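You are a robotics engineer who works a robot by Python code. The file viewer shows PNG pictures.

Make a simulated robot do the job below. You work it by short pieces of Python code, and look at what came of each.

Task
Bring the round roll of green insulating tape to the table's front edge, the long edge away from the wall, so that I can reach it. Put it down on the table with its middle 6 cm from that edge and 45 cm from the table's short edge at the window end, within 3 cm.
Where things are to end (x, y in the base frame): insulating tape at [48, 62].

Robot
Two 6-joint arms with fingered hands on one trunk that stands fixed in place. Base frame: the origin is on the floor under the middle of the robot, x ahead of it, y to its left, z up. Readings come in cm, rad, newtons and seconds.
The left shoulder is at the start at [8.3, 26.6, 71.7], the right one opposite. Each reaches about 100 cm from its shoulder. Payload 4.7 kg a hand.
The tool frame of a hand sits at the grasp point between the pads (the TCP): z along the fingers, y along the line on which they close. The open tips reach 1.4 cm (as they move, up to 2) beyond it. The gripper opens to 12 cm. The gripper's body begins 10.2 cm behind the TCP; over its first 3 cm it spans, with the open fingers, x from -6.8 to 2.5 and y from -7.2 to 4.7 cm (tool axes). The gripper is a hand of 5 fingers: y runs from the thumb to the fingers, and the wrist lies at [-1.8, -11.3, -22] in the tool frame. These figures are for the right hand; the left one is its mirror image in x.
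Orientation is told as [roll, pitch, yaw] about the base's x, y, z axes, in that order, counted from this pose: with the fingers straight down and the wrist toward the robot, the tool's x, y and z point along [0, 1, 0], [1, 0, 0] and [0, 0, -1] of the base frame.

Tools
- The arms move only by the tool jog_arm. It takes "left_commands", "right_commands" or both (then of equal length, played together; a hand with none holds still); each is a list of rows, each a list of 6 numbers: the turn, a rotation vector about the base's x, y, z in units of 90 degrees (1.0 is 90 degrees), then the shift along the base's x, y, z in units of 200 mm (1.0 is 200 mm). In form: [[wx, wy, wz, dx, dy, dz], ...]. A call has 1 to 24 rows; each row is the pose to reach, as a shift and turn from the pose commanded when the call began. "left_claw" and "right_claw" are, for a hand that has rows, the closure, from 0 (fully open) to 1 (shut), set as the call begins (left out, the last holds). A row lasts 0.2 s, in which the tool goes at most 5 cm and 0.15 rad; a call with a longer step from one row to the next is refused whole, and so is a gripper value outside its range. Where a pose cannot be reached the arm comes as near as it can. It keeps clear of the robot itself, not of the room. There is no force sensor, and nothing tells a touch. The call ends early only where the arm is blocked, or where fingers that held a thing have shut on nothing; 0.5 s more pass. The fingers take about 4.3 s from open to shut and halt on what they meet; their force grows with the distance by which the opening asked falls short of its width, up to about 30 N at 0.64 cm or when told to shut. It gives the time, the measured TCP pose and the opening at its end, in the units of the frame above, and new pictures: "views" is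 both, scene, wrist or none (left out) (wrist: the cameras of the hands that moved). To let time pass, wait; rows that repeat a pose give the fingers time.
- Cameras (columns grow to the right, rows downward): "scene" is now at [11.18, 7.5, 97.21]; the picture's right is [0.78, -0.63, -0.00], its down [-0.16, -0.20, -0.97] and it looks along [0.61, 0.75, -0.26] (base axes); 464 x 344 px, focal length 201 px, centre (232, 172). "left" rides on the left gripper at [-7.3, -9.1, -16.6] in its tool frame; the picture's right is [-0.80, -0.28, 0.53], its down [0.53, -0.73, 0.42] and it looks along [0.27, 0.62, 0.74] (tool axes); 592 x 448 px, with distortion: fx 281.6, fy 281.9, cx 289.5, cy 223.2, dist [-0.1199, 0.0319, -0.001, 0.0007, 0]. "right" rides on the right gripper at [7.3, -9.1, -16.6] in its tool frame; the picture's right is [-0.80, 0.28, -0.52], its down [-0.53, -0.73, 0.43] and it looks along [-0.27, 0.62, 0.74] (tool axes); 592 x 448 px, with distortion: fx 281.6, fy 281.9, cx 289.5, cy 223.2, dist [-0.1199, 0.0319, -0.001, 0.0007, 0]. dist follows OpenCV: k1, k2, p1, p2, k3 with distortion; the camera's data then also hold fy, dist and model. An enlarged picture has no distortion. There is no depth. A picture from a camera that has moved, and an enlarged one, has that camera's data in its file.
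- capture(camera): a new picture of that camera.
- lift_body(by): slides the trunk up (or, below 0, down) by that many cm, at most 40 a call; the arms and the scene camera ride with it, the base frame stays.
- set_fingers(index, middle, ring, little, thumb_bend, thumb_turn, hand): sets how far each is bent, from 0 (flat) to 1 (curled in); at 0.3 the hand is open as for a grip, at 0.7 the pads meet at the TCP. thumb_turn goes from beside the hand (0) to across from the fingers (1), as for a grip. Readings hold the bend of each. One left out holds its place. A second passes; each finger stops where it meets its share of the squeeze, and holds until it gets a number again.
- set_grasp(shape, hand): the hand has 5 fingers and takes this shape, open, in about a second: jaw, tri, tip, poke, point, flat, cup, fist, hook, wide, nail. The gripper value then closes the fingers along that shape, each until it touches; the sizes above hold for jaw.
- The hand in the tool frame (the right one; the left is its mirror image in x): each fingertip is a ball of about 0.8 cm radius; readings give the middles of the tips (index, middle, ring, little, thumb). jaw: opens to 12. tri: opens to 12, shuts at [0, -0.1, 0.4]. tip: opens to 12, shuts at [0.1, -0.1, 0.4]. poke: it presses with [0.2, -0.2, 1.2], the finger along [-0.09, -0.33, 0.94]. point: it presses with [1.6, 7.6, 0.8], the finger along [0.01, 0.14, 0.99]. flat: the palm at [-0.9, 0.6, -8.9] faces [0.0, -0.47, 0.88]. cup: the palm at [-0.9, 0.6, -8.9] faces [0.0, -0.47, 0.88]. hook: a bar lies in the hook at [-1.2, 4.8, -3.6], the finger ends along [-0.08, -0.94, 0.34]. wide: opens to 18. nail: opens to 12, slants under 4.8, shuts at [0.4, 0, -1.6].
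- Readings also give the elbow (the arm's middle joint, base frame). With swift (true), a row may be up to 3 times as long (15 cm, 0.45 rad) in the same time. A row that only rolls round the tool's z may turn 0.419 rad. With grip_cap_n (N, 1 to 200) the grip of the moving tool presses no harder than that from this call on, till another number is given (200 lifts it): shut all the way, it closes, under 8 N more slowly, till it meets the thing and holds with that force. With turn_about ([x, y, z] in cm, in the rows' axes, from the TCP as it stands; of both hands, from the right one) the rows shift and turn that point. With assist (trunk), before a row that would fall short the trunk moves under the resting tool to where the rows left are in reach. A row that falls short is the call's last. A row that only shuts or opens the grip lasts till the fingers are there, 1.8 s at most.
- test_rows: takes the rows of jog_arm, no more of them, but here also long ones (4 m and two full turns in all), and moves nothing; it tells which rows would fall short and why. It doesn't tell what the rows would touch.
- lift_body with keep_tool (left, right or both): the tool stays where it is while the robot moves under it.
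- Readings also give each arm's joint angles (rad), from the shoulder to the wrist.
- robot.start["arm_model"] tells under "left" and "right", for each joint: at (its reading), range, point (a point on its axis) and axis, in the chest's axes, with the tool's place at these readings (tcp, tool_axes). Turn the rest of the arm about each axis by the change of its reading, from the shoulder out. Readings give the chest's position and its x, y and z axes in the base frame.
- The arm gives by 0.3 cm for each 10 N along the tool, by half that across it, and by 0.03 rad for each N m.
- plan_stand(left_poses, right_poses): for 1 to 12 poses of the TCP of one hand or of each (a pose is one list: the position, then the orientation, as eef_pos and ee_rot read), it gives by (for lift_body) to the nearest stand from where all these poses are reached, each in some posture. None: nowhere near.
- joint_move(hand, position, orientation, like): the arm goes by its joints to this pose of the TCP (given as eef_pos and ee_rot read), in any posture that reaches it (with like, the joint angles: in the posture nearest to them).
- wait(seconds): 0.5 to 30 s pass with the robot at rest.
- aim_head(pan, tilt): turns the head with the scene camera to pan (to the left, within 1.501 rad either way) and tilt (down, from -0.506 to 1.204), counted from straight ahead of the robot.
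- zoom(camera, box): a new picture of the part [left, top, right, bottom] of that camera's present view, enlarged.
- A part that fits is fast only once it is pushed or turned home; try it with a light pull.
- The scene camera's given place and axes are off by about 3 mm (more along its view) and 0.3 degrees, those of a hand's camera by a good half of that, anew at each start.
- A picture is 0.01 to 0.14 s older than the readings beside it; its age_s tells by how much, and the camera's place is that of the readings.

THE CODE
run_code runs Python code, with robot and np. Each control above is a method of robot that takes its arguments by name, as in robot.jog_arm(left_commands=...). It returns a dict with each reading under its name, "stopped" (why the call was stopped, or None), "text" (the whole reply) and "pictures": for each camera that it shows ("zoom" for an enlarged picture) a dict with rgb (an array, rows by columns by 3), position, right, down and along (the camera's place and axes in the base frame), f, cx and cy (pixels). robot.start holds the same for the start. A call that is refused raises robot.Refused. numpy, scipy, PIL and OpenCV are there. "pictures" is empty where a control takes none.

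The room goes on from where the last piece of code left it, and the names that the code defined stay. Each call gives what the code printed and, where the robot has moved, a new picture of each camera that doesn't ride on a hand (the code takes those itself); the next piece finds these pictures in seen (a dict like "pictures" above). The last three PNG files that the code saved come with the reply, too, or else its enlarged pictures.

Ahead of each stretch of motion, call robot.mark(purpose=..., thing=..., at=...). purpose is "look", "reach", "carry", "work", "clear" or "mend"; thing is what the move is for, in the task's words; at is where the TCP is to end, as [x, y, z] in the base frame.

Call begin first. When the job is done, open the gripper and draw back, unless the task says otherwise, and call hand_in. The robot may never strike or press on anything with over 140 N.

Request:
begin()

```text
The code runs in /workdir/runs/start0.
time_s: 0.0
left_eef_pos: [38.37, 42.82, 89.17]
left_ee_rot: [-0.002, 0.0, 0.001]
left_gripper_width: 11.96
left_shape: jaw
left_bend: [0.3, 0.3, 0.3, 0.3, 0.3, 0.97]
left_fingertips: [[-0.69, 6.84, 0.42], [1.33, 6.89, 0.49], [3.33, 6.91, 0.06], [5.11, 6.68, -2.19], [0.0, -6.9, 0.31]]
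left_joint angles: [0.644, 2.356, 0.0, 1.99, 2.241, -1.276, 0.503]
left_elbow: [-1.21, 57.3, 100.1]
right_eef_pos: [70.07, 10.35, 93.9]
right_ee_rot: [-0.001, 0.001, 0.0]
right_gripper_width: 11.98
right_shape: jaw
right_bend: [0.3, 0.3, 0.3, 0.3, 0.3, 0.97]
right_fingertips: [[0.66, 6.83, 0.39], [-1.29, 6.79, 0.5], [-3.26, 6.92, -0.02], [-5.12, 6.7, -2.21], [0.03, -6.92, 0.29]]
right_joint angles: [2.054, 0.009, 0.0, 0.682, 0.194, -1.998, 0.557]
right_elbow: [43.52, -7.51, 91.72]
trunk travel left (down, up): [-18.9, 75.1]
chest position: [0.31, 0.14, 71.27]
chest axes: [[1.0, 0.0, -0.0031], [0.0, 1.0, -0.0025], [0.0031, 0.0025, 1.0]]
head pan, tilt: [0.89, 0.26]
at 0 s; pictures: scene
```

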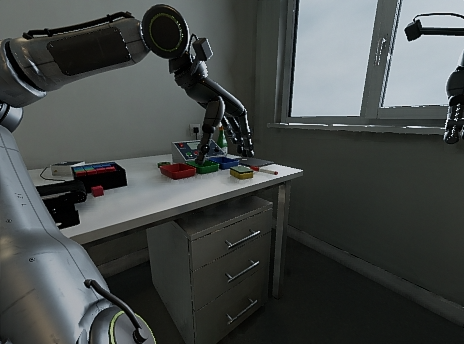

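```python
from PIL import Image
print(robot.start.keys())
print(robot.start["arm_model"])
def save(p,name,s=1):
    im=Image.fromarray(p['rgb'])
    if s!=1: im=im.resize((int(im.width*s),int(im.height*s)),Image.LANCZOS)
    im.save(name)
r=robot.capture(camera='left'); L0=r['pictures']['left']; save(L0,'l.png',2)
r=robot.capture(camera='right'); R0=r['pictures']['right']; save(R0,'r.png',2)
r=robot.zoom(camera='scene',box=[0,100,320,260]); Z0=r['pictures']['zoom']; save(Z0,'z.png')
print({k:v for k,v in Z0.items() if k!='rgb'}, Z0['rgb'].shape)
print({k:v for k,v in L0.items() if k!='rgb'})
```

```text
dict_keys(['stopped', 'text', 'time_s', 'left_eef_pos', 'left_ee_rot', 'left_gripper_width', 'left_shape', 'left_bend', 'left_fingertips', 'left_joint angles', 'left_elbow', 'right_eef_pos', 'right_ee_rot', 'right_gripper_width', 'right_shape', 'right_bend', 'right_fingertips', 'right_joint angles', 'right_elbow', 'trunk travel left (down, up)', 'chest position', 'chest axes', 'head pan, tilt', 'pictures', 'arm_model'])
{'left': {'at': [0.64472, 2.35654, 0.0, 1.99002, 2.24048, -1.27496, 0.50283], 'range': [[-1.15192, 2.96706], [-0.40143, 2.56563], [0.0, 0.0], [0.03491, 2.51327], [-2.86234, 2.86234], [-2.00713, 2.00713], [-3.00197, 3.00197]], 'point': [[6.78, 18.95, 0.1], [8.12, 26.37, 0.55], [4.5, 35.76, 8.48], [-1.36, 57.09, 28.84], [7.65, 54.2, 34.29], [26.35, 43.96, 40.37], [29.69, 43.98, 36.0]], 'axis': [[0.0009, -0.9546, -0.2979], [0.7975, -0.179, 0.5762], [0.0, 0.0, 0.0], [0.5332, 0.6562, -0.534], [-0.8434, 0.4619, -0.2744], [-0.3832, -0.8751, -0.2955], [-0.6061, -0.0031, 0.7954]], 'slides': [False, False, False, False, False, False, False], 'tcp': [37.81, 42.26, 18.4], 'tool_axes': [[-0.0001, 1.0, 0.0039], [1.0, 0.0, 0.0054], [0.0054, 0.0039, -1.0]]}, 'right': {'at':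 [2.05495, 0.0089, 0.0, 0.6819, 0.19373, -1.9991, 0.55728], 'range': [[-1.15192, 2.96706], [-0.40143, 2.56563], [0.0, 0.0], [0.03491, 2.51327], [-2.86234, 2.86234], [-2.00713, 2.00713], [-3.00197, 3.00197]], 'point': [[6.78, -19.3, 0.01], [8.74, -25.9, 3.12], [19.59, -20.71, 7.54], [43.38, -7.77, 20.58], [50.07, -2.6, 27.51], [58.1, 8.0, 45.24], [61.44, 8.01, 40.87]], 'axis': [[-0.0009, -0.9561, 0.2931], [0.4681, -0.2595, -0.8448], [0.0, 0.0, 0.0], [0.2527, -0.8767, 0.4093], [0.3624, 0.478, 0.8001], [0.4208, -0.8499, 0.3172], [0.606, 0.0031, -0.7954]], 'slides': [False, False, False, False, False, False, False], 'tcp': [69.56, 9.87, 23.28], 'tool_axes': [[0.0, 1.0, 0.0039], [1.0, 0.0, 0.0053], [0.0053, 0.004, -1.0]]}}
{'position': array([11.18,  7.5 , 97.21]), 'right': array([ 0.7775, -0.6289, -0.0009]), 'down': array([-0.1646, -0.2021, -0.9654]), 'along': array([ 0.607 ,  0.7508, -0.2607]), 'f': 291.4, 'cx': 336.4, 'cy': 160.4, 'age_s': 0.041} (344, 464, 3)
{'position': array([ 29.19,  35.37, 105.69]), 'right': array([-0.2799, -0.8048, -0.5234]), 'down': array([-0.7329,  0.5313, -0.4249]), 'along': array([ 0.62  ,  0.2647, -0.7386]), 'f': 281.6, 'cx': 289.5, 'cy': 223.2, 'fy': 281.9, 'dist': array([-0.1199,  0.0319, -0.001 ,  0.0007,  0.    ]), 'model': 'radial', 'age_s': 0.027}
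at 0 s; pictures: l.png, r.png, z.png
```

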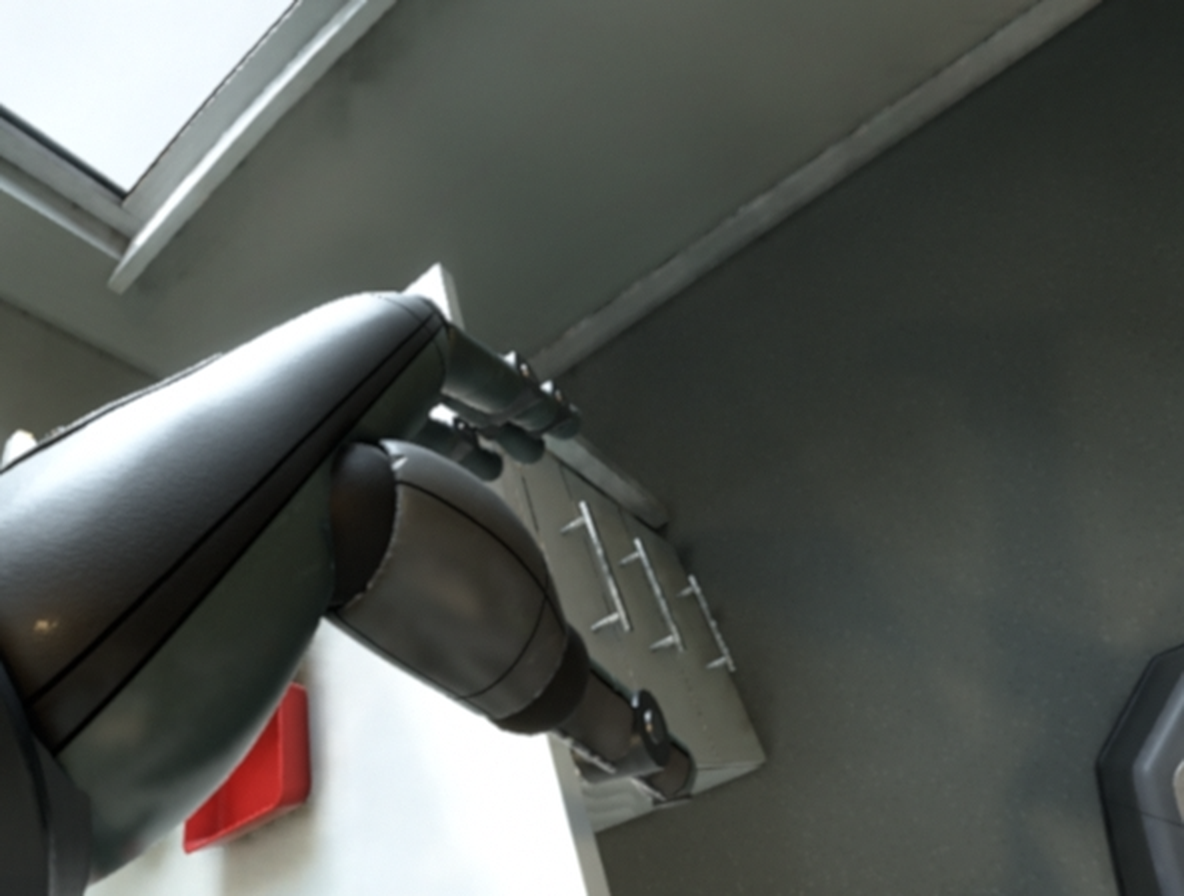

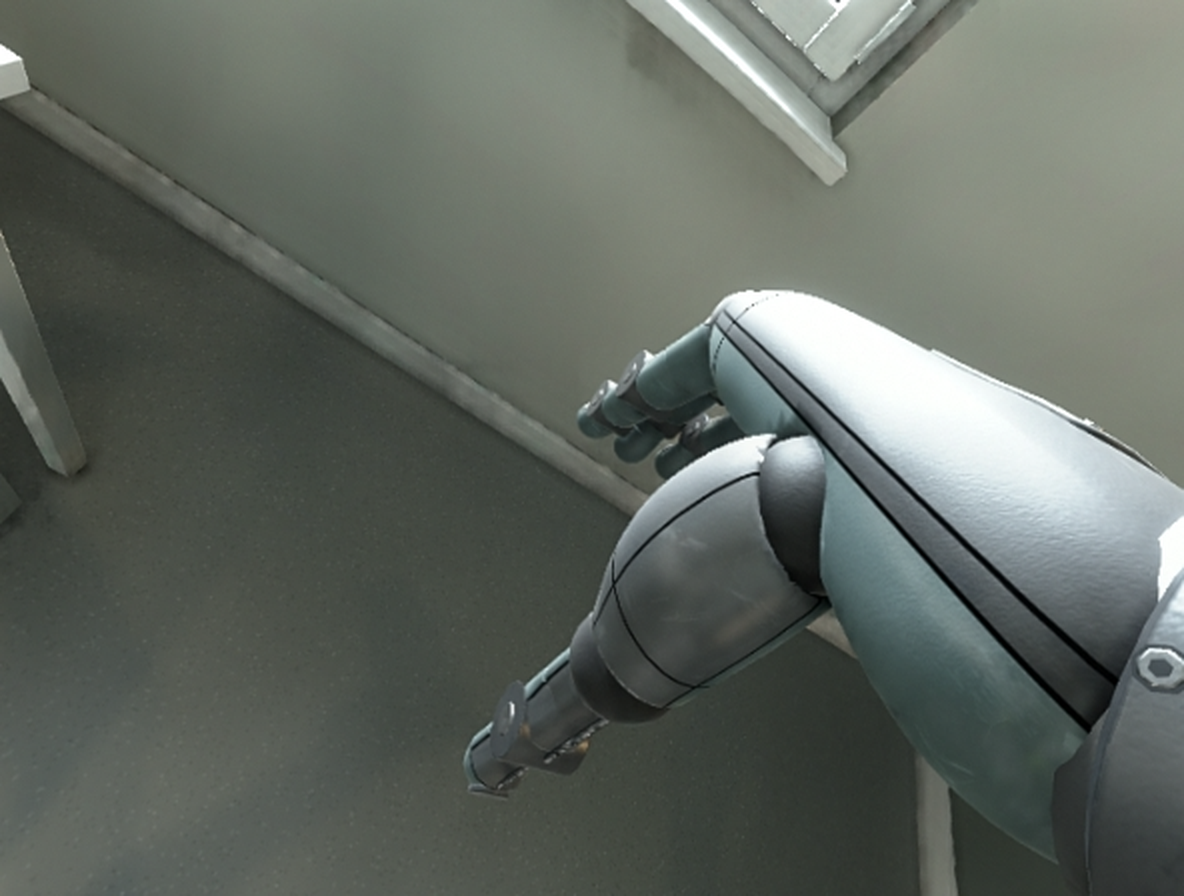

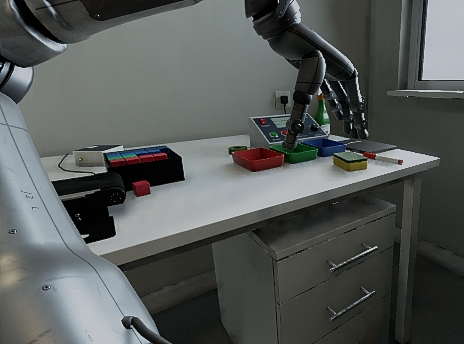

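```python
def zoom(box,name,cam='scene',s=2):
    r=robot.zoom(camera=cam,box=box); p=r['pictures']['zoom']; save(p,name,s); return p
Z1=zoom([140,140,220,200],'z1.png')
Z2=zoom([200,125,310,205],'z2.png')
Z3=zoom([30,140,150,230],'z3.png')
```

```text
at 0 s; pictures: z1.png, z2.png, z3.png
```

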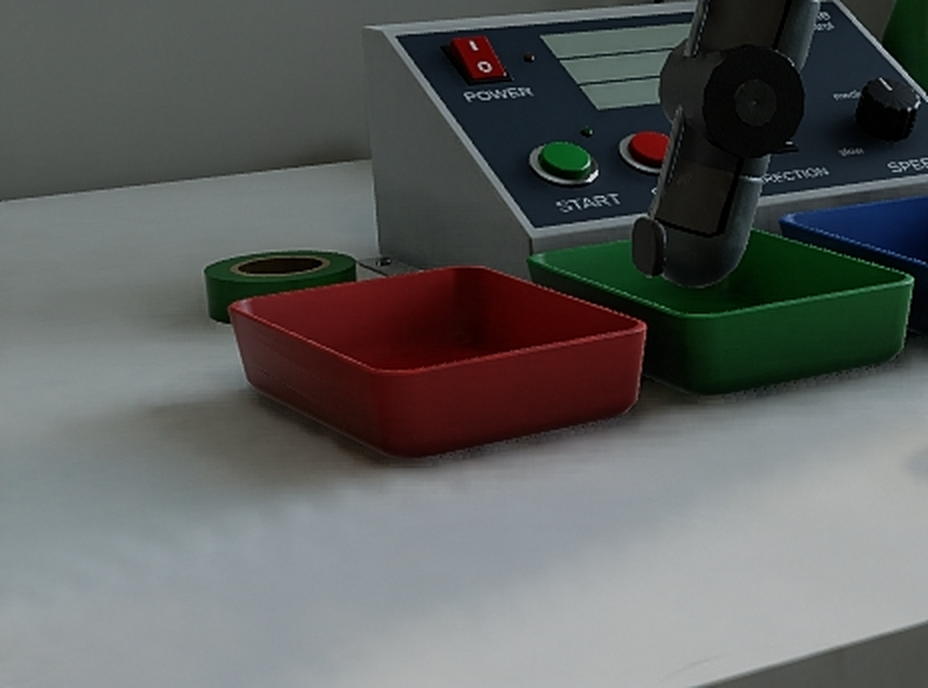

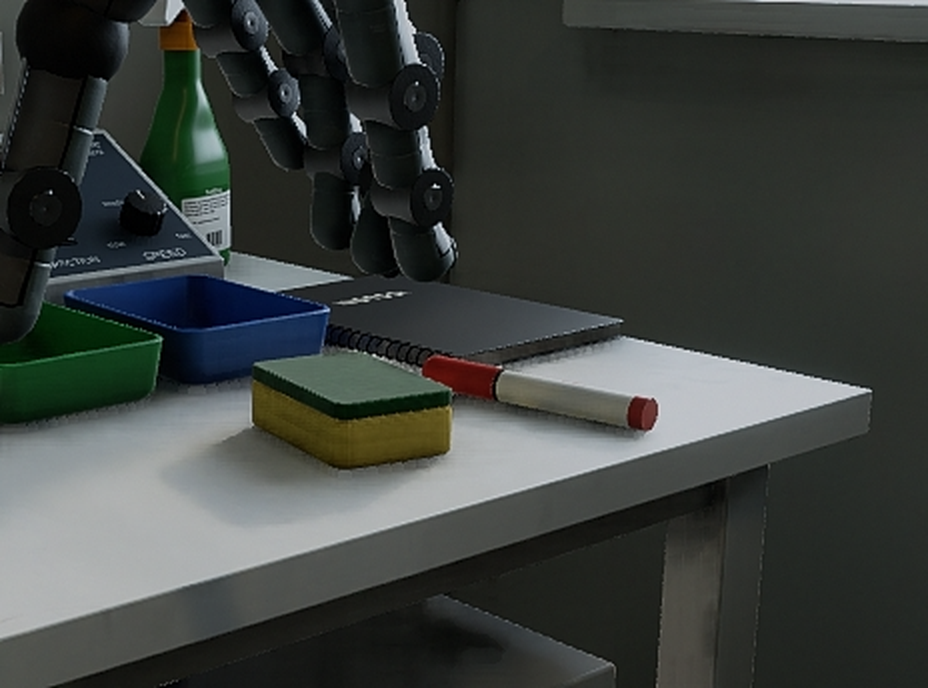

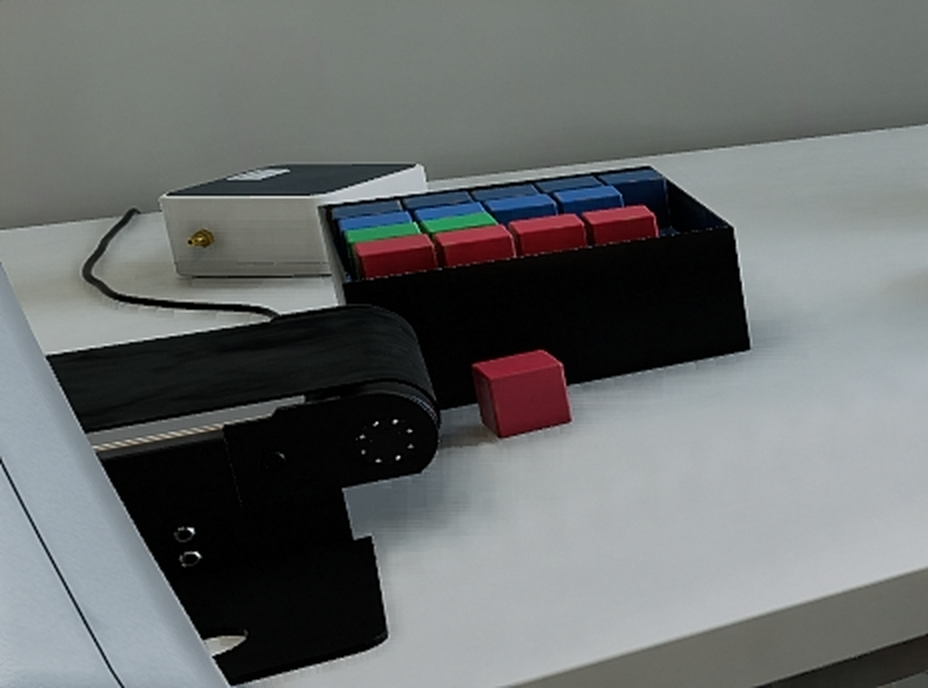

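```python
import cv2
def ray(p,u,v):
    if 'dist' in p and p.get('dist') is not None:
        K=np.array([[p['f'],0,p['cx']],[0,p.get('fy',p['f']),p['cy']],[0,0,1]])
        x,y=cv2.undistortPointsIter(np.array([[[u,v]]],float),K,np.array(p['dist'],float),None,None,(3,100,1e-9))[0,0]
    else:
        x=(u-p['cx'])/p['f']; y=(v-p['cy'])/p['f']
    d=np.array(p['along'])+x*np.array(p['right'])+y*np.array(p['down'])
    return np.array(p['position'],float), d/np.linalg.norm(d)
def onz(p,u,v,z):
    o,d=ray(p,u,v); return o+d*(z-o[2])/d[2]
def tri(rs):
    A=np.zeros((3,3));b=np.zeros(3)
    for o,d in rs:
        M=np.eye(3)-np.outer(d,d);A+=M;b+=M@o
    x=np.linalg.solve(A,b)
    return x,[np.linalg.norm(np.cross(x-o,d)) for o,d in rs]
def proj(p,X):
    X=np.atleast_2d(X)-p['position']
    c=np.stack([X@p['right'],X@p['down'],X@p['along']],1)
    K=np.array([[p['f'],0,p['cx']],[0,p.get('fy',p['f']),p['cy']],[0,0,1]])
    d=np.array(p['dist'],float) if p.get('dist') is not None else np.zeros(5)
    return cv2.projectPoints(c,np.zeros(3),np.zeros(3),K,d)[0][:,0]
np.set_printoptions(precision=2,suppress=True)
print(tri([ray(Z2,871/2,389/2),ray(L0,438/2,263/2),ray(R0,21/2,57/2)]))
for z in (72,73,74,75,76):
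    print(z,onz(Z2,871/2,389/2,z),onz(Z2,0,640/2,z),onz(Z3,928/2,567/2,z),onz(Z3,440/2,688/2,z))
Z4=zoom([150,155,186,182],'z4.png')
Z5=zoom([60,310,190,440],'z5.png','left')
Z6=zoom([180,110,260,170],'z6.png','left')
```

```text
(array([92.78, 55.8 , 74.04]), [np.float64(0.5146364536049002), np.float64(0.39589939072502656), np.float64(0.18367230799836545)])
72 [99.25 60.25 72.  ] [40.51 59.94 72.  ] [25.22 59.93 72.  ] [11.08 61.16 72.  ]
73 [95.75 58.16 73.  ] [39.35 57.86 73.  ] [24.66 57.85 73.  ] [11.09 59.04 73.  ]
74 [92.26 56.07 74.  ] [38.18 55.78 74.  ] [24.11 55.77 74.  ] [11.09 56.91 74.  ]
75 [88.77 53.98 75.  ] [37.02 53.7  75.  ] [23.55 53.69 75.  ] [11.09 54.78 75.  ]
76 [85.27 51.88 76.  ] [35.86 51.62 76.  ] [22.99 51.61 76.  ] [11.1  52.65 76.  ]
at 0 s; pictures: z4.png, z5.png, z6.png
```

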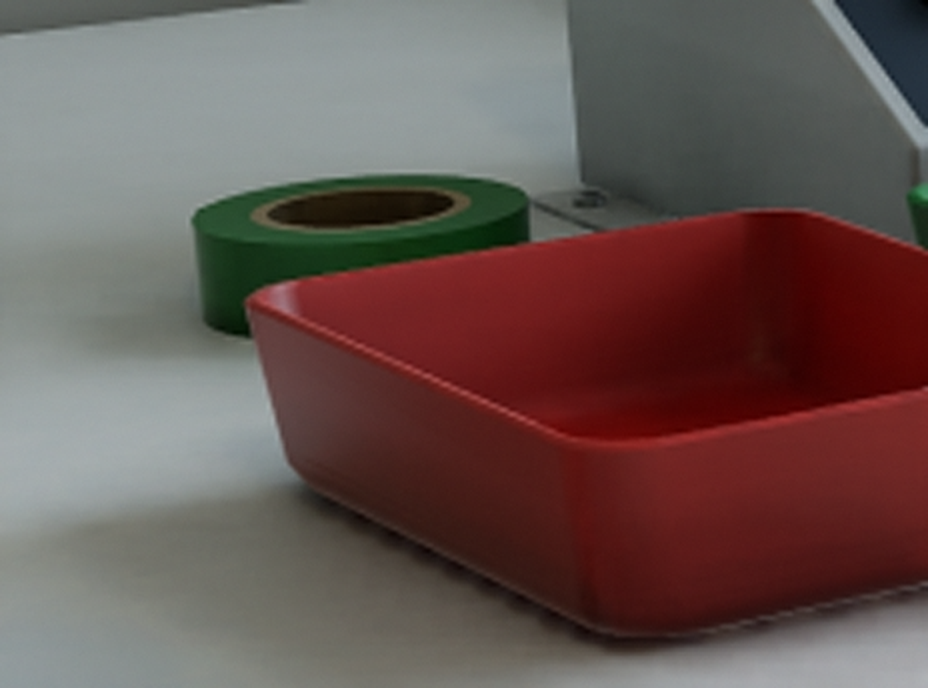

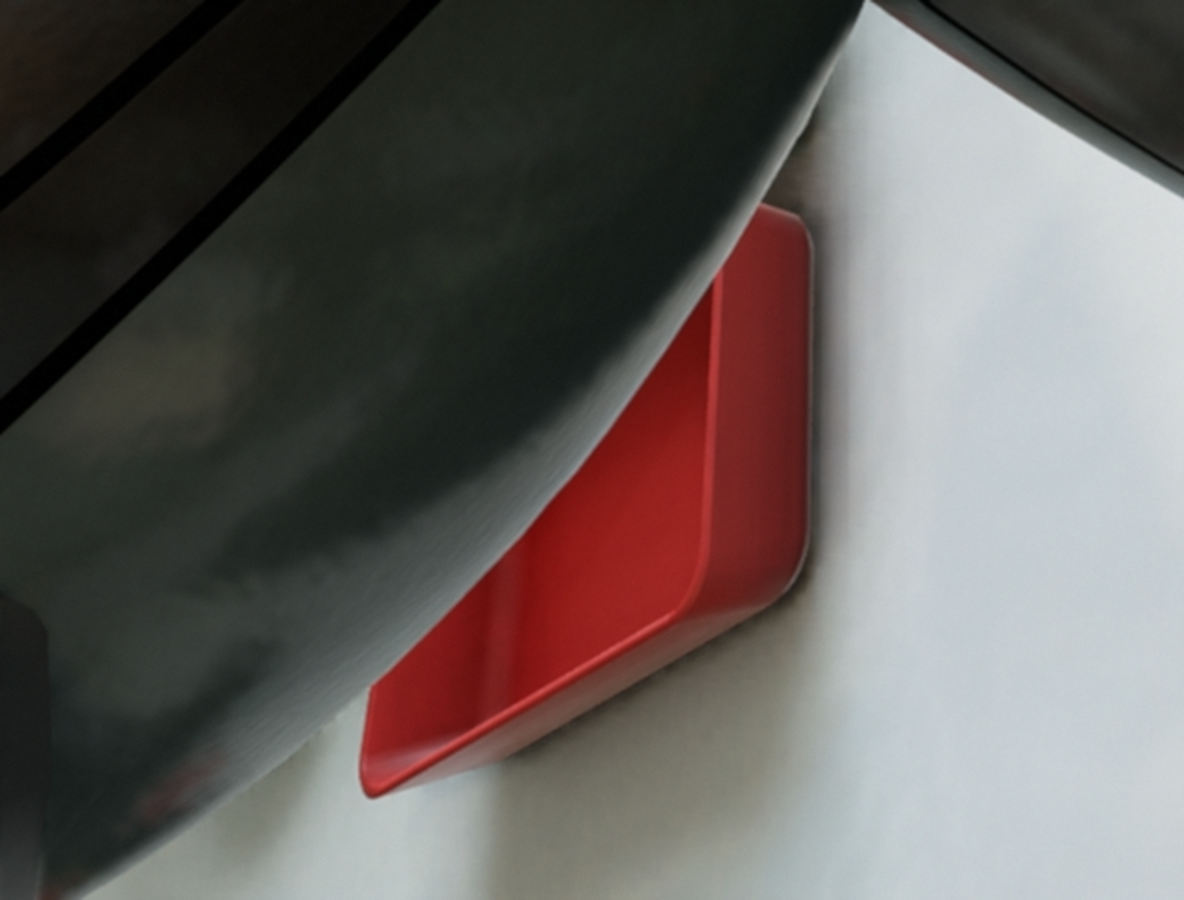

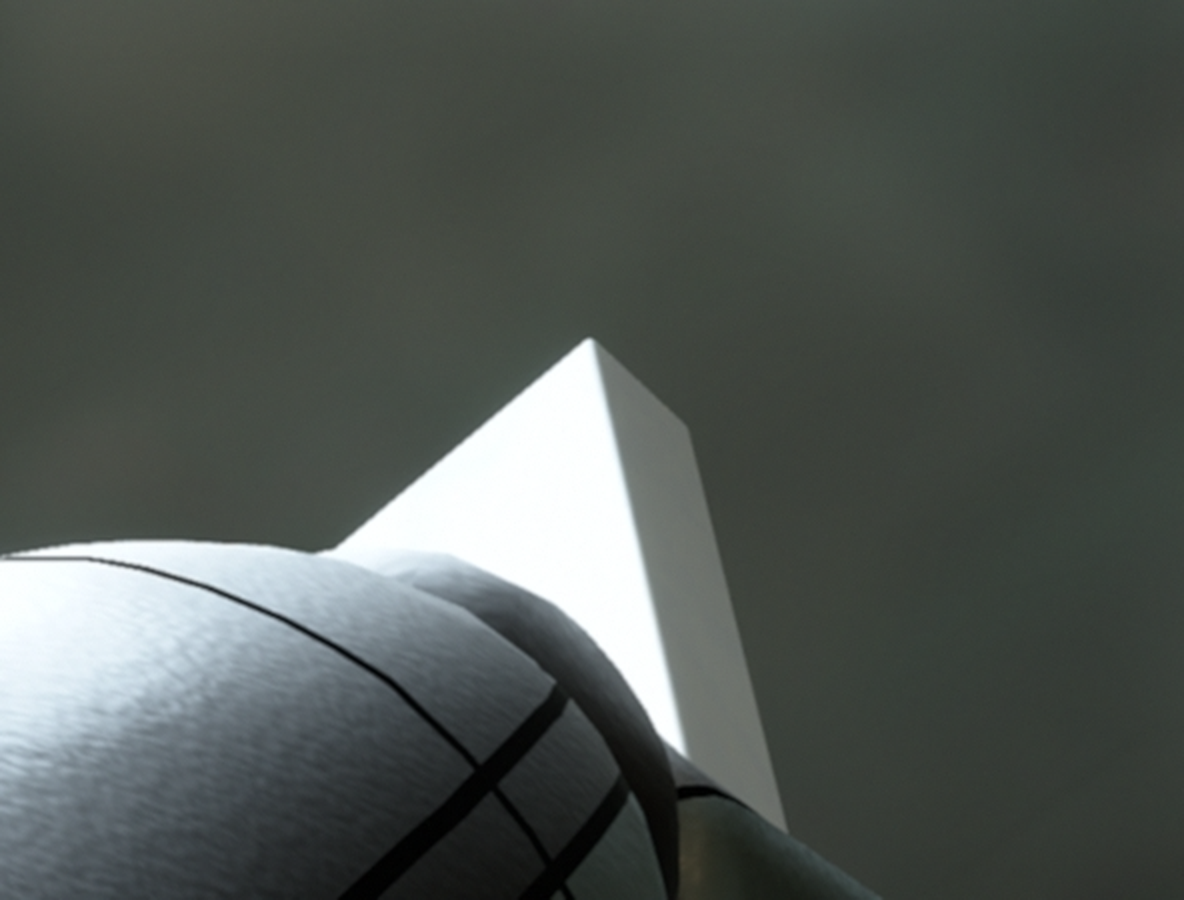

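```python
print(tri([ray(Z2,871/2,389/2),ray(Z6,591/2,338/2),ray(R0,21/2,57/2)]))
print('tray back-left top',tri([ray(Z4,250/2,296/2),ray(Z5,368/2,795/2)]))
print('tray front-left top',tri([ray(Z4,590/2,445/2),ray(Z5,690/2,603/2)]))
print('tray front-left bottom',tri([ray(Z4,620/2,638/2),ray(Z5,795/2,580/2)]))
for zt in (73.7,74,74.3):
    print('table',zt)
    for h in (1.9,):
        a=onz(Z4,192/2,222/2,zt+h);b=onz(Z4,529/2,198/2,zt+h);c=onz(Z4,361/2,209/2,zt+h)
        print(a,b,c,np.linalg.norm(a-b),'bottom-left',onz(Z4,203/2,320/2,zt))
    print('box rear-left bottom',onz(Z4,582/2,187/2,zt),'flange',onz(Z4,531/2,198/2,zt),onz(Z4,600/2,230/2,zt))
    print('tray top corners',[onz(Z1,u/2,v/2,zt+3.5) for u,v in [(230,304),(380,374),(645,323),(470,267)]])
    print('tray bottom',[onz(Z1,u/2,v/2,zt) for u,v in [(248,385),(395,458),(638,408)]])
    print('green tray top corners',[onz(Z1,u/2,v/2,zt+3.5) for u,v in [(530,258),(690,318),(912,275)]])
    print('back edge',onz(Z1,0,201/2,zt),onz(Z1,368/2,160/2,zt))
```

```text
(array([92.76, 55.78, 74.03]), [np.float64(0.5168008149813519), np.float64(0.4054121662821191), np.float64(0.2007827283872551)])
tray back-left top (array([39.7 , 91.72, 77.04]), [np.float64(0.13098710286018664), np.float64(0.1309871028601674)])
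tray front-left top (array([40.08, 78.62, 77.17]), [np.float64(0.1372927806276068), np.float64(0.13729278062759662)])
tray front-left bottom (array([40.56, 79.25, 73.92]), [np.float64(0.13228239751798415), np.float64(0.1322823975179984)])
table 73.7
[ 43.01 104.78  75.6 ] [ 48.87 102.74  75.6 ] [ 45.95 103.85  75.6 ] 6.195262833143433 bottom-left [ 42.99 104.64  73.7 ]
box rear-left bottom [ 53.5  111.45  73.7 ] flange [ 52.21 111.09  73.7 ] [ 52.1  107.24  73.7 ]
tray top corners [array([39.52, 91.56, 77.2 ]), array([39.82, 78.6 , 77.2 ]), array([50.03, 79.24, 77.2 ]), array([49.17, 91.78, 77.2 ])]
tray bottom [array([40.28, 92.69, 73.7 ]), array([40.79, 80.29, 73.7 ]), array([50.26, 80.51, 73.7 ])]
green tray top corners [array([51.78, 91.8 , 77.2 ]), array([51.66, 78.87, 77.2 ]), array([61.95, 79.51, 77.2 ])]
back edge [ 43.37 137.5   73.7 ] [ 63.72 137.14  73.7 ]
table 74
[ 42.57 103.43  75.9 ] [ 48.34 101.42  75.9 ] [ 45.47 102.51  75.9 ] 6.109257333377442 bottom-left [ 42.58 103.4   74.  ]
box rear-left bottom [ 52.96 110.12  74.  ] flange [ 51.69 109.77  74.  ] [ 51.57 105.97  74.  ]
tray top corners [array([39.1, 90.3, 77.5]), array([39.39, 77.54, 77.5 ]), array([49.45, 78.16, 77.5 ]), array([48.6 , 90.52, 77.5 ])]
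tray bottom [array([39.91, 91.61, 74.  ]), array([40.41, 79.36, 74.  ]), array([49.76, 79.58, 74.  ])]
green tray top corners [array([51.17, 90.54, 77.5 ]), array([51.05, 77.8 , 77.5 ]), array([61.19, 78.43, 77.5 ])]
back edge [ 42.96 135.84  74.  ] [ 63.05 135.48  74.  ]
table 74.3
[ 42.13 102.08  76.2 ] [ 47.82 100.1   76.2 ] [ 44.99 101.18  76.2 ] 6.023251833611451 bottom-left [ 42.18 102.16  74.3 ]
box rear-left bottom [ 52.42 108.8   74.3 ] flange [ 51.16 108.45  74.3 ] [ 51.05 104.7   74.3 ]
tray top corners [array([38.67, 89.04, 77.8 ]), array([38.96, 76.47, 77.8 ]), array([48.87, 77.09, 77.8 ]), array([48.03, 89.26, 77.8 ])]
tray bottom [array([39.54, 90.52, 74.3 ]), array([40.04, 78.43, 74.3 ]), array([49.26, 78.65, 74.3 ])]
green tray top corners [array([50.56, 89.27, 77.8 ]), array([50.45, 76.73, 77.8 ]), array([60.43, 77.35, 77.8 ])]
back edge [ 42.55 134.18  74.3 ] [ 62.38 133.83  74.3 ]
at 0 s; pictures: none, as the robot has not moved
```

```python
from scipy.spatial.transform import Rotation as Rot
from scipy.optimize import least_squares
for yaw in (0.9,1.1,1.3,1.57):
    try:
        r=robot.plan_stand(left_poses=[[45.6,103,75.3,0,0,yaw],[45.6,103,84,0,0,yaw],[48,62,84,0,0,yaw],[48,62,75.3,0,0,yaw]])
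        print(yaw,r['text'])
    except Exception as e: print(yaw,e)
AM=robot.start['arm_model']['left']
def fk(q,lift=0):
    pts=np.array(AM['point'],float);ax=np.array(AM['axis'],float);tcp=np.array(AM['tcp'],float);T=np.array(AM['tool_axes'],float).T
    for i in range(7):
        if i==2: continue
        R=Rot.from_rotvec(ax[i]/np.linalg.norm(ax[i])*(q[i]-AM['at'][i])).as_matrix();o=pts[i].copy()
        pts[i+1:]=(pts[i+1:]-o)@R.T+o;ax[i+1:]=ax[i+1:]@R.T;tcp=R@(tcp-o)+o;T=R@T
    C=np.array(robot.start['chest axes']).T;c=np.array(robot.start['chest position'])+[0,0,lift]
    return C@tcp+c,C@T,pts@C.T+c
R00=np.array([[0,1,0],[1,0,0],[0,0,-1]],float).T
def Rt(rpy): return Rot.from_euler('xyz',rpy).as_matrix()@R00
idx=[0,1,3,4,5,6]
lo=np.array(AM['range'])[idx,0];hi=np.array(AM['range'])[idx,1]
def ik(p,R,lift,q0):
    def f(x):
        q=np.zeros(7);q[idx]=x;t,T,_=fk(q,lift)
        return np.r_[t-p,20*Rot.from_matrix(T@R.T).as_rotvec()]
    s=least_squares(f,np.clip(np.array(q0)[idx],lo+1e-4,hi-1e-4),bounds=(lo,hi))
    q=np.zeros(7);q[idx]=s.x
    return q,np.linalg.norm(s.fun)
print(fk(AM['at'])[0])
print('box',[tri([ray(Z1,u/2,v/2),(np.array([53.1,110.5,74]),np.array([0,0,1.]))]) for u,v in [(364,27)]])
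o,d=ray(Z1,530/2,238/2);print(o+d*(53.1-o[0])/d[0])
```

```text
0.9 by: None
1.1 by: None
1.3 by: None
1.57 by: None
[38.18 42.45 89.45]
box [(array([ 53.16, 110.47,  84.7 ]), [np.float64(0.06661355085937377), np.float64(0.0666135508593697)])]
[53.1  94.42 77.42]
at 0 s; pictures: scene
```

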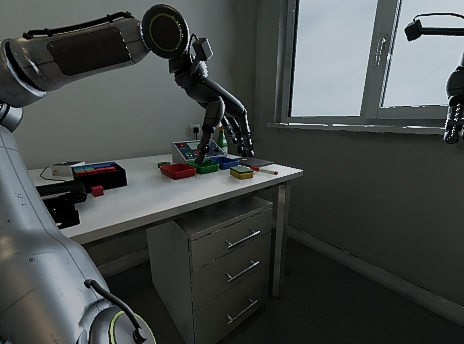

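```python
rng=np.random.default_rng(0)
def allik(p,R,lift,n=12):
    sols=[];best=9e9
    for k in range(n):
        q0=np.zeros(7);q0[idx]=rng.uniform(lo,hi)
        if k==0:q0=np.array(AM['at'])
        q,e=ik(p,R,lift,q0);best=min(best,e)
        if e<0.05 and not any(np.abs(q-s).max()<0.05 for s in sols): sols.append(q)
    return sols,best
import time
t0=time.time()
for lift in (10,20,30):
  for yaw in (0.9,1.2,1.5):
    for pitch in (0,-0.15):
        s,b=allik(np.array([45.6,103,75.3]),Rt([0,pitch,yaw]),lift,5)
        print(lift,yaw,pitch,round(b,2),s)
print(time.time()-t0)
```

```text
10 0.9 0 0.2 []
10 0.9 -0.15 0.0 [array([ 0.42,  1.63,  0.  ,  0.72,  1.21, -1.1 ,  0.13])]
10 1.2 0 0.0 [array([ 0.96,  1.48,  0.  ,  0.41,  0.59, -1.32,  0.21])]
10 1.2 -0.15 0.0 [array([ 0.48,  1.59,  0.  ,  0.81,  0.89, -1.23,  0.52]), array([-1.1 ,  2.27,  0.  ,  0.67, -0.57,  0.62, -2.76]), array([ 0.48,  1.59,  0.  ,  0.81, -2.25,  1.23, -2.62])]
10 1.5 0 0.0 [array([ 1.08,  1.42,  0.  ,  0.35,  0.3 , -1.37,  0.5 ])]
10 1.5 -0.15 0.0 [array([ 0.67,  1.49,  0.  ,  0.77,  0.52, -1.41,  0.75])]
20 0.9 0 0.0 [array([ 0.6 ,  1.47,  0.  ,  0.48,  1.07, -1.14, -0.04])]
20 0.9 -0.15 0.0 [array([ 0.17,  1.57,  0.  ,  0.82,  1.29, -0.91,  0.24])]
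20 1.2 0 0.0 [array([ 0.56,  1.46,  0.  ,  0.61,  0.85, -1.21,  0.39]), array([ 0.56,  1.45,  0.  ,  0.61, -2.29,  1.21, -2.75])]
20 1.2 -0.15 0.0 [array([ 0.24,  1.53,  0.  ,  0.9 ,  0.94, -1.07,  0.67]), array([ 0.24,  1.53,  0.  ,  0.9 , -2.21,  1.07, -2.47])]
20 1.5 0 0.0 [array([ 0.67,  1.4 ,  0.  ,  0.58,  0.57, -1.33,  0.68]), array([ 0.67,  1.4 ,  0.  ,  0.57, -2.57,  1.33, -2.46])]
20 1.5 -0.15 0.0 [array([ 0.42,  1.44,  0.  ,  0.86,  0.61, -1.3 ,  0.91])]
30 0.9 0 0.0 [array([ 0.45,  1.38,  0.  ,  0.49,  1.13, -0.99, -0.03])]
30 0.9 -0.15 0.0 [array([ 0.13,  1.44,  0.  ,  0.8 ,  1.21, -0.79,  0.25])]
30 1.2 0 0.0 [array([ 0.42,  1.36,  0.  ,  0.61,  0.88, -1.07,  0.45]), array([ 0.43,  1.36,  0.  ,  0.61, -2.27,  1.07, -2.7 ])]
30 1.2 -0.15 0.0 [array([ 0.18,  1.41,  0.  ,  0.88,  0.84, -0.95,  0.73]), array([ 0.18,  1.4 ,  0.  ,  0.88, -2.3 ,  0.95, -2.41])]
30 1.5 0 0.0 [array([ 0.53,  1.32,  0.  ,  0.58,  0.61, -1.19,  0.76])]
30 1.5 -0.15 0.0 [array([ 0.33,  1.34,  0.  ,  0.84,  0.56, -1.18,  0.99]), array([ 0.33,  1.34,  0.  ,  0.84, -2.58,  1.18, -2.15])]
3.4121363162994385
at 0 s; pictures: none, as the robot has not moved
```

```python
for yaw in (1.2,1.4):
  for p in ([45.6,103,75.3],[45.6,103,82],[48,62,82],[48,62,75.3]):
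    r=robot.plan_stand(left_poses=[p+[0,0,yaw]])
    print(yaw,p,r['text'])
for lift in (20,28):
  for yaw in (0.3,0.6,0.9,1.2,1.4):
    s,b=allik(np.array([48,62,75.3]),Rt([0,0,yaw]),lift,5)
    print(lift,yaw,round(b,2),s[:1],[fk(q,lift)[2][3] for q in s[:1]])
```

```text
1.2 [45.6, 103, 75.3] by: None
1.2 [45.6, 103, 82] by: None
1.2 [48, 62, 82] by: 0.0
1.2 [48, 62, 75.3] by: 0.0
1.4 [45.6, 103, 75.3] by: None
1.4 [45.6, 103, 82] by: None
1.4 [48, 62, 82] by: 0.0
1.4 [48, 62, 75.3] by: 0.0
20 0.3 3.12 [] []
20 0.6 1.76 [] []
20 0.9 0.0 [array([-0.04,  1.83,  0.  ,  2.13,  1.12, -1.36,  1.56])] [array([ 10.18,  67.99, 101.99])]
20 1.2 0.0 [array([ 0.28,  1.47,  0.  ,  2.12,  0.96, -1.96,  1.63])] [array([15.41, 68.63, 88.34])]
20 1.4 1.47 [] []
28 0.3 1.01 [] []
28 0.6 0.0 [array([-0.25,  1.77,  0.  ,  2.11,  0.95, -1.03,  1.37])] [array([  8.6 ,  68.69, 107.1 ])]
28 0.9 0.0 [array([ 0.01,  1.49,  0.  ,  2.14,  0.87, -1.55,  1.47])] [array([10.44, 69.21, 95.98])]
28 1.2 0.0 [array([ 0.17,  1.3 ,  0.  ,  2.13,  0.75, -1.94,  1.59])] [array([14.62, 67.51, 88.74])]
28 1.4 0.78 [] []
at 0 s; pictures: scene
```

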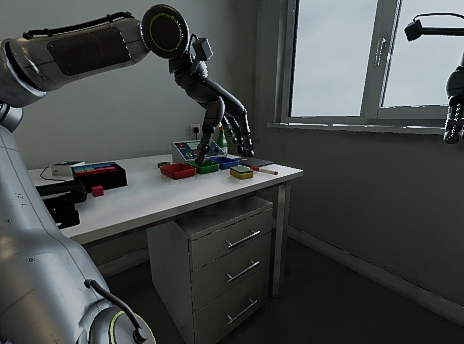

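```python
for yaw in (1.2,):
  for y,pitch in ((103,-0.05),(103,-0.1),(103,-0.15),(103,-0.25),(101,0),(99,0),(96,0)):
    r=robot.plan_stand(left_poses=[[45.6,y,75.3,0,pitch,yaw]])
    print(yaw,y,pitch,r['text'])
p0=np.array(robot.start['left_eef_pos'])
for pitch in (0,-0.1):
    rv=Rot.from_euler('xyz',[0,pitch,1.2]).as_rotvec()/(np.pi/2)
    rows=[list(rv*k/10)+list((np.array([45.6,103,75.3])-p0)/20*k/10) for k in range(1,11)]
    print(robot.test_rows(left_commands=rows)['text'])
```

```text
1.2 103 -0.05 by: None
1.2 103 -0.1 by: 20.0
1.2 103 -0.15 by: 20.0
1.2 103 -0.25 by: 20.0
1.2 101 0 by: None
1.2 99 0 by: 20.0
1.2 96 0 by: 20.0
left hand would fall short: row 2, 3, 4, 5, 6, 7, 8, 9, 10 (row 2: the arm can't take that pose from this posture; short by 5.3 cm and 0.087 rad; the last pose is in reach with the trunk moved by 10.0 cm; with assist the robot looks for a place from which the rows are in reach)
left fingertips at the last pose, as now bent (base frame): [[48.6, 108.9, 75.0], [46.8, 109.6, 74.9], [44.9, 110.4, 75.4], [43.2, 110.9, 77.6], [43.0, 96.4, 75.1]]
left hand would fall short: row 2, 3, 4, 5, 6, 7, 8, 9, 10 (row 2: the arm can't take that pose from this posture; short by 5.7 cm and 0.105 rad; another posture of the arm reaches the last pose; with assist the robot looks for a place from which the rows are in reach)
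left fingertips at the last pose, as now bent (base frame): [[48.6, 108.9, 75.6], [46.8, 109.6, 75.5], [44.9, 110.4, 76.1], [43.1, 110.7, 78.2], [43.0, 96.4, 74.4]]
at 0 s; pictures: scene
```

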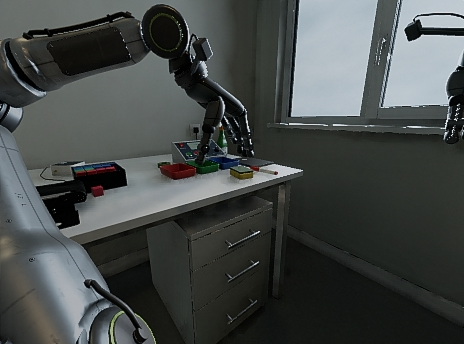

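```python
def sim(ps,Rs,lift,q):
    for p,R in zip(ps,Rs):
        q,e=ik(p,R,lift,q);print(p,round(e,2),q,fk(q,lift)[2][3])
    return q
goal=np.array([44.5,100,85])
for keep in (0,1):
    q=np.array(AM['at']);ps=p0+[0,0,0 if keep else 24]
    if keep:
        for l in range(0,25,6):
            q,e=ik(p0,Rt([0,0,0]),l,q);print('lift',l,round(e,2),q)
    s=np.linspace(0,1,11)
    sim([ps+(goal-ps)*k for k in s],[Rt([0,0,1.25*k]) for k in s],24,q)
    print()
```

```text
[ 38.37  42.82 113.17] 0.0 [ 0.65  2.34  0.    1.99  2.23 -1.29  0.51] [ -0.57  57.83 123.51]
[ 38.98  48.54 110.35] 0.46 [ 0.93  1.92  0.    2.    1.89 -1.75  0.75] [  9.07  65.97 112.49]
[ 39.6   54.26 107.54] 2.67 [ 0.81  1.92  0.    1.93  1.78 -1.79  0.74] [  9.35  66.04 112.26]
[ 40.21  59.97 104.72] 4.43 [ 0.68  1.92  0.    1.83  1.68 -1.8   0.71] [  9.63  66.13 111.96]
[ 40.82  65.69 101.9 ] 5.56 [ 0.54  1.92  0.    1.7   1.6  -1.76  0.67] [  9.88  66.23 111.61]
[41.44 71.41 99.09] 5.95 [ 0.39  1.92  0.    1.55  1.55 -1.68  0.64] [ 10.08  66.35 111.24]
[42.05 77.13 96.27] 5.56 [ 0.25  1.92  0.    1.4   1.53 -1.56  0.61] [ 10.22  66.47 110.83]
[42.66 82.85 93.45] 4.43 [ 0.1   1.92  0.    1.28  1.53 -1.41  0.62] [ 10.31  66.6  110.41]
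[43.27 88.56 90.63] 2.62 [-0.05  1.93  0.    1.18  1.54 -1.23  0.67] [ 10.33  66.74 109.96]
[43.89 94.28 87.82] 0.17 [-0.21  1.93  0.    1.11  1.56 -1.05  0.75] [ 10.28  66.89 109.49]
[ 44.5 100.   85. ] 0.0 [ 0.42  1.57  0.    0.85  0.96 -1.34  0.59] [16.02 68.59 97.83]

lift 0 0.0 [ 0.65  2.34  0.    1.99  2.23 -1.29  0.51]
lift 6 0.15 [ 0.92  1.92  0.    2.17  1.95 -1.62  0.81]
lift 12 1.82 [ 0.8   1.92  0.    2.29  1.88 -1.55  0.89]
lift 18 2.9 [ 0.65  1.92  0.    2.41  1.76 -1.45  0.98]
lift 24 3.33 [ 0.45  1.92  0.    2.51  1.6  -1.34  1.08]
[38.37 42.82 89.17] 3.33 [ 0.45  1.92  0.    2.51  1.6  -1.34  1.08] [ 10.04  66.33 111.33]
[38.98 48.54 88.75] 5.17 [ 0.38  1.92  0.    2.42  1.54 -1.43  1.08] [ 10.16  66.42 111.05]
[39.6  54.26 88.34] 6.64 [ 0.29  1.92  0.    2.28  1.5  -1.48  1.05] [ 10.23  66.49 110.82]
[40.21 59.97 87.92] 7.62 [ 0.21  1.92  0.    2.11  1.47 -1.49  0.98] [ 10.28  66.55 110.6 ]
[40.82 65.69 87.5 ] 7.98 [ 0.12  1.92  0.    1.91  1.47 -1.46  0.9 ] [ 10.31  66.62 110.38]
[41.44 71.41 87.09] 7.63 [ 0.04  1.92  0.    1.7   1.49 -1.4   0.81] [ 10.33  66.68 110.16]
[42.05 77.13 86.67] 6.59 [-0.04  1.92  0.    1.51  1.52 -1.32  0.74] [ 10.33  66.75 109.95]
[42.66 82.85 86.25] 4.94 [-0.11  1.92  0.    1.35  1.55 -1.22  0.72] [ 10.32  66.81 109.74]
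[43.27 88.56 85.83] 2.77 [-0.2   1.93  0.    1.23  1.57 -1.11  0.73] [ 10.28  66.88 109.51]
[43.89 94.28 85.42] 0.14 [-0.28  1.93  0.    1.14  1.57 -0.98  0.79] [ 10.23  66.95 109.27]
[ 44.5 100.   85. ] 0.0 [ 0.42  1.57  0.    0.85  0.96 -1.34  0.59] [16.02 68.59 97.83]
at 0 s; pictures: none, as the robot has not moved
```

```python
for lift in (20,24):
    goal=np.array([45,101,85])
    qg,e=ik(goal,Rt([0,-0.03,1.25]),lift,[0.42,1.57,0,0.85,0.96,-1.34,0.59]);print(lift,qg,e)
    for k in np.linspace(0,1,9):
        t,T,P=fk(np.array(AM['at'])*(1-k)+qg*k,lift);print(t,Rot.from_matrix(T@R00.T).as_euler('xyz'),P[3])
    q=sim([np.array([45.6,103,z]) for z in (82,79,76)],[Rt([0,0,1.25])]*3,lift,qg)
    s=np.linspace(0,1,9)
    q=sim([np.array([45.6,103,83])*(1-k)+np.array([48,62,83])*k for k in s]+[np.array([48,62,76.])],[Rt([0,0,1.25-0.2*k]) for k in s]+[Rt([0,0,1.05])],lift,q)
print(onz(Z3,387/2,640/2,73.9))
o,d=ray(Z3,380/2,380/2);print(o+d*(onz(Z3,387/2,640/2,73.9)[1]+4-o[1])/d[1])
```

```text
20 [ 0.6   1.56  0.    0.76  0.83 -1.38  0.5 ] 3.300815842790295e-14
[ 38.18  42.45 109.45] [ 0. -0.  0.] [ -0.96  57.3  119.97]
[ 42.95  49.18 112.66] [-0.02 -0.14  0.1 ] [  1.44  59.93 117.58]
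[ 46.76  57.02 114.56] [-0.05 -0.24  0.23] [  3.91  62.22 114.93]
[ 49.52  65.64 114.65] [-0.1  -0.29  0.39] [  6.4   64.16 112.03]
[ 51.11  74.56 112.63] [-0.14 -0.31  0.57] [  8.9   65.73 108.92]
[ 51.48  83.15 108.39] [-0.16 -0.28  0.76] [ 11.37  66.91 105.62]
[ 50.57  90.79 102.07] [-0.15 -0.21  0.93] [ 13.8   67.69 102.18]
[48.39 96.88 94.07] [-0.1  -0.13  1.1 ] [16.16 68.06 98.61]
[ 45. 101.  85.] [ 0.   -0.03  1.25] [18.42 68.02 94.97]
[ 45.6 103.   82. ] 0.0 [ 0.79  1.47  0.    0.52  0.68 -1.31  0.34] [22.73 66.81 94.64]
[ 45.6 103.   79. ] 0.0 [ 0.68  1.47  0.    0.57  0.75 -1.28  0.4 ] [21.52 67.28 92.77]
[ 45.6 103.   76. ] 0.0 [ 0.59  1.45  0.    0.61  0.8  -1.24  0.44] [20.64 67.55 91.12]
[ 45.6 103.   83. ] 0.0 [ 0.84  1.47  0.    0.49  0.65 -1.32  0.32] [23.21 66.59 95.36]
[45.9  97.88 83.  ] 0.0 [ 0.44  1.58  0.    0.92  0.96 -1.4   0.62] [16.06 68.54 94.49]
[46.2  92.75 83.  ] 0.0 [ 0.16  1.72  0.    1.17  1.17 -1.34  0.85] [11.65 68.68 98.29]
[46.5  87.62 83.  ] 0.42 [-0.14  1.92  0.    1.34  1.4  -1.17  1.05] [ 10.31  66.84 105.66]
[46.8 82.5 83. ] 1.25 [-0.08  1.92  0.    1.49  1.35 -1.27  1.16] [ 10.32  66.79 105.81]
[47.1  77.38 83.  ] 1.58 [-0.03  1.92  0.    1.64  1.31 -1.36  1.27] [ 10.33  66.75 105.95]
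[47.4  72.25 83.  ] 1.39 [ 0.02  1.92  0.    1.8   1.29 -1.43  1.39] [ 10.33  66.71 106.07]
[47.7  67.12 83.  ] 0.71 [ 0.07  1.92  0.    1.95  1.28 -1.47  1.51] [ 10.33  66.68 106.19]
[48. 62. 83.] 0.0 [-0.05  2.11  0.    2.06  1.36 -1.28  1.67] [ 10.75  63.36 113.02]
[48. 62. 76.] 0.0 [-0.34  2.22  0.    2.1   1.24 -1.03  1.89] [ 14.3   61.1  115.52]
24 [ 0.45  1.55  0.    0.81  0.91 -1.32  0.57] 4.565810652216741e-14
[ 38.18  42.45 113.45] [ 0. -0.  0.] [ -0.96  57.3  123.97]
[ 43.18  48.87 115.91] [-0.03 -0.12  0.1 ] [  1.69  59.91 121.66]
[ 47.34  56.4  117.02] [-0.07 -0.2   0.23] [  4.28  62.21 119.  ]
[ 50.48  64.74 116.39] [-0.12 -0.25  0.39] [  6.78  64.18 116.01]
[ 52.39  73.47 113.75] [-0.16 -0.26  0.57] [  9.15  65.8  112.72]
[ 52.9   82.03 109.03] [-0.17 -0.23  0.75] [ 11.37  67.04 109.17]
[ 51.87  89.83 102.4 ] [-0.16 -0.18  0.92] [ 13.4   67.91 105.41]
[49.23 96.31 94.2 ] [-0.1  -0.11  1.09] [ 15.22  68.38 101.46]
[ 45. 101.  85.] [ 0.   -0.03  1.25] [16.82 68.45 97.39]
[ 45.6 103.   82. ] 0.0 [ 0.64  1.46  0.    0.58  0.77 -1.27  0.41] [21.19 67.39 96.2 ]
[ 45.6 103.   79. ] 0.0 [ 0.56  1.45  0.    0.61  0.81 -1.23  0.45] [20.41 67.6  94.59]
[ 45.6 103.   76. ] 0.0 [ 0.5   1.42  0.    0.63  0.83 -1.19  0.48] [19.92 67.66 93.03]
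[ 45.6 103.   83. ] 0.0 [ 0.68  1.47  0.    0.57  0.75 -1.28  0.4 ] [21.52 67.28 96.77]
[45.9  97.88 83.  ] 0.0 [ 0.33  1.57  0.    0.96  1.   -1.33  0.68] [14.89 68.81 97.1 ]
[46.2  92.75 83.  ] 0.0 [ 0.07  1.7   0.    1.2   1.17 -1.26  0.91] [ 11.03  68.91 101.04]
[46.5  87.62 83.  ] 0.23 [-0.25  1.92  0.    1.38  1.39 -1.06  1.12] [ 10.24  66.94 109.32]
[46.8 82.5 83. ] 1.06 [-0.19  1.92  0.    1.53  1.33 -1.17  1.23] [ 10.28  66.9  109.47]
[47.1  77.38 83.  ] 1.38 [-0.14  1.92  0.    1.68  1.28 -1.26  1.35] [ 10.3   66.86 109.61]
[47.4  72.25 83.  ] 1.18 [-0.09  1.92  0.    1.84  1.24 -1.33  1.47] [ 10.31  66.82 109.73]
[47.7  67.12 83.  ] 0.48 [-0.05  1.92  0.    1.98  1.22 -1.38  1.58] [ 10.32  66.79 109.84]
[48. 62. 83.] 0.0 [-0.21  2.16  0.    2.09  1.29 -1.15  1.78] [ 12.31  62.38 118.24]
[48. 62. 76.] 0.0 [-0.52  2.32  0.    2.1   1.13 -0.88  2.06] [ 17.99  59.05 120.76]
[10.09 61.35 73.9 ]
[11.21 65.35 80.74]
at 0 s; pictures: none, as the robot has not moved
```

```python
for lift in (22,):
  for yaws in ([1.4,1.4,1.4,1.4,1.38,1.36,1.32,1.26,1.18,1.12],):
    s=np.linspace(0,1,9)
    q=sim([np.array([45.6,103,82])*(1-k)+np.array([48,62,81])*k for k in s]+[np.array([48,62,76.])],[Rt([0,0,y]) for y in yaws],lift,qg)
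```

```text
[ 45.6 103.   82. ] 0.0 [ 0.76  1.44  0.    0.55  0.59 -1.34  0.53] [23.21 66.71 95.24]
[45.9  97.88 81.88] 0.0 [ 0.43  1.53  0.    0.94  0.83 -1.45  0.81] [16.96 68.46 94.33]
[46.2  92.75 81.75] 0.0 [ 0.24  1.62  0.    1.19  0.97 -1.48  1.04] [13.33 68.96 96.35]
[46.5  87.62 81.62] 0.0 [ 0.11  1.7   0.    1.39  1.07 -1.48  1.24] [11.31 68.86 99.26]
[46.8 82.5 81.5] 0.0 [-0.    1.8   0.    1.56  1.16 -1.45  1.41] [ 10.32  68.27 102.82]
[47.1  77.38 81.38] 0.0 [-0.02  1.84  0.    1.71  1.18 -1.48  1.54] [ 10.25  67.87 104.44]
[47.4  72.25 81.25] 0.0 [ 0.07  1.78  0.    1.86  1.14 -1.61  1.61] [ 10.79  68.38 102.22]
[47.7  67.12 81.12] 0.0 [ 0.2   1.67  0.    1.99  1.09 -1.78  1.62] [12.45 68.89 98.21]
[48. 62. 81.] 0.0 [ 0.33  1.54  0.    2.11  1.04 -1.95  1.61] [15.33 68.77 93.72]
[48. 62. 76.] 0.0 [ 0.21  1.5   0.    2.13  0.97 -1.84  1.6 ] [13.84 68.95 91.44]
at 0 s; pictures: none, as the robot has not moved
```

```python
robot.mark(purpose="reach",thing="green insulating tape",at=[45.6,103,76.1])
r=robot.lift_body(by=22);print(r['text'])
S1=robot.capture(camera='scene')['pictures']['scene']
u,v=proj(S1,[45.6,103,75])[0];print(u,v)
Z7=zoom([int(u-38),int(v-26),int(u+40),int(v+32)],'z7.png')
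```

```text
time_s: 3.3
left_eef_pos: [38.38, 42.71, 111.1]
left_ee_rot: [-0.002, 0.002, 0.001]
left_gripper_width: 11.96
left_shape: jaw
left_bend: [0.3, 0.3, 0.3, 0.3, 0.3, 0.97]
left_fingertips: [[-0.69, 6.84, 0.42], [1.33, 6.89, 0.49], [3.33, 6.91, 0.06], [5.11, 6.68, -2.19], [0.0, -6.9, 0.31]]
left_joint angles: [0.646, 2.354, 0.0, 1.991, 2.239, -1.276, 0.504]
left_elbow: [-1.16, 57.47, 121.76]
right_eef_pos: [70.26, 10.37, 115.85]
right_ee_rot: [-0.001, 0.001, 0.0]
right_gripper_width: 11.98
right_shape: jaw
right_bend: [0.3, 0.3, 0.3, 0.3, 0.3, 0.97]
right_fingertips: [[0.66, 6.83, 0.39], [-1.29, 6.79, 0.5], [-3.26, 6.92, -0.02], [-5.12, 6.7, -2.21], [0.03, -6.92, 0.29]]
right_joint angles: [2.053, 0.009, 0.0, 0.686, 0.192, -2.002, 0.557]
right_elbow: [43.61, -7.63, 113.77]
trunk travel left (down, up): [-40.9, 53.1]
chest position: [0.4, 0.16, 93.2]
chest axes: [[1.0, 0.0, -0.0032], [0.0, 1.0, -0.0025], [0.0032, 0.0025, 1.0]]
head pan, tilt: [0.89, 0.26]
167.71396245315634 206.3246196348968
at 3 s; pictures: scene, z7.png
```

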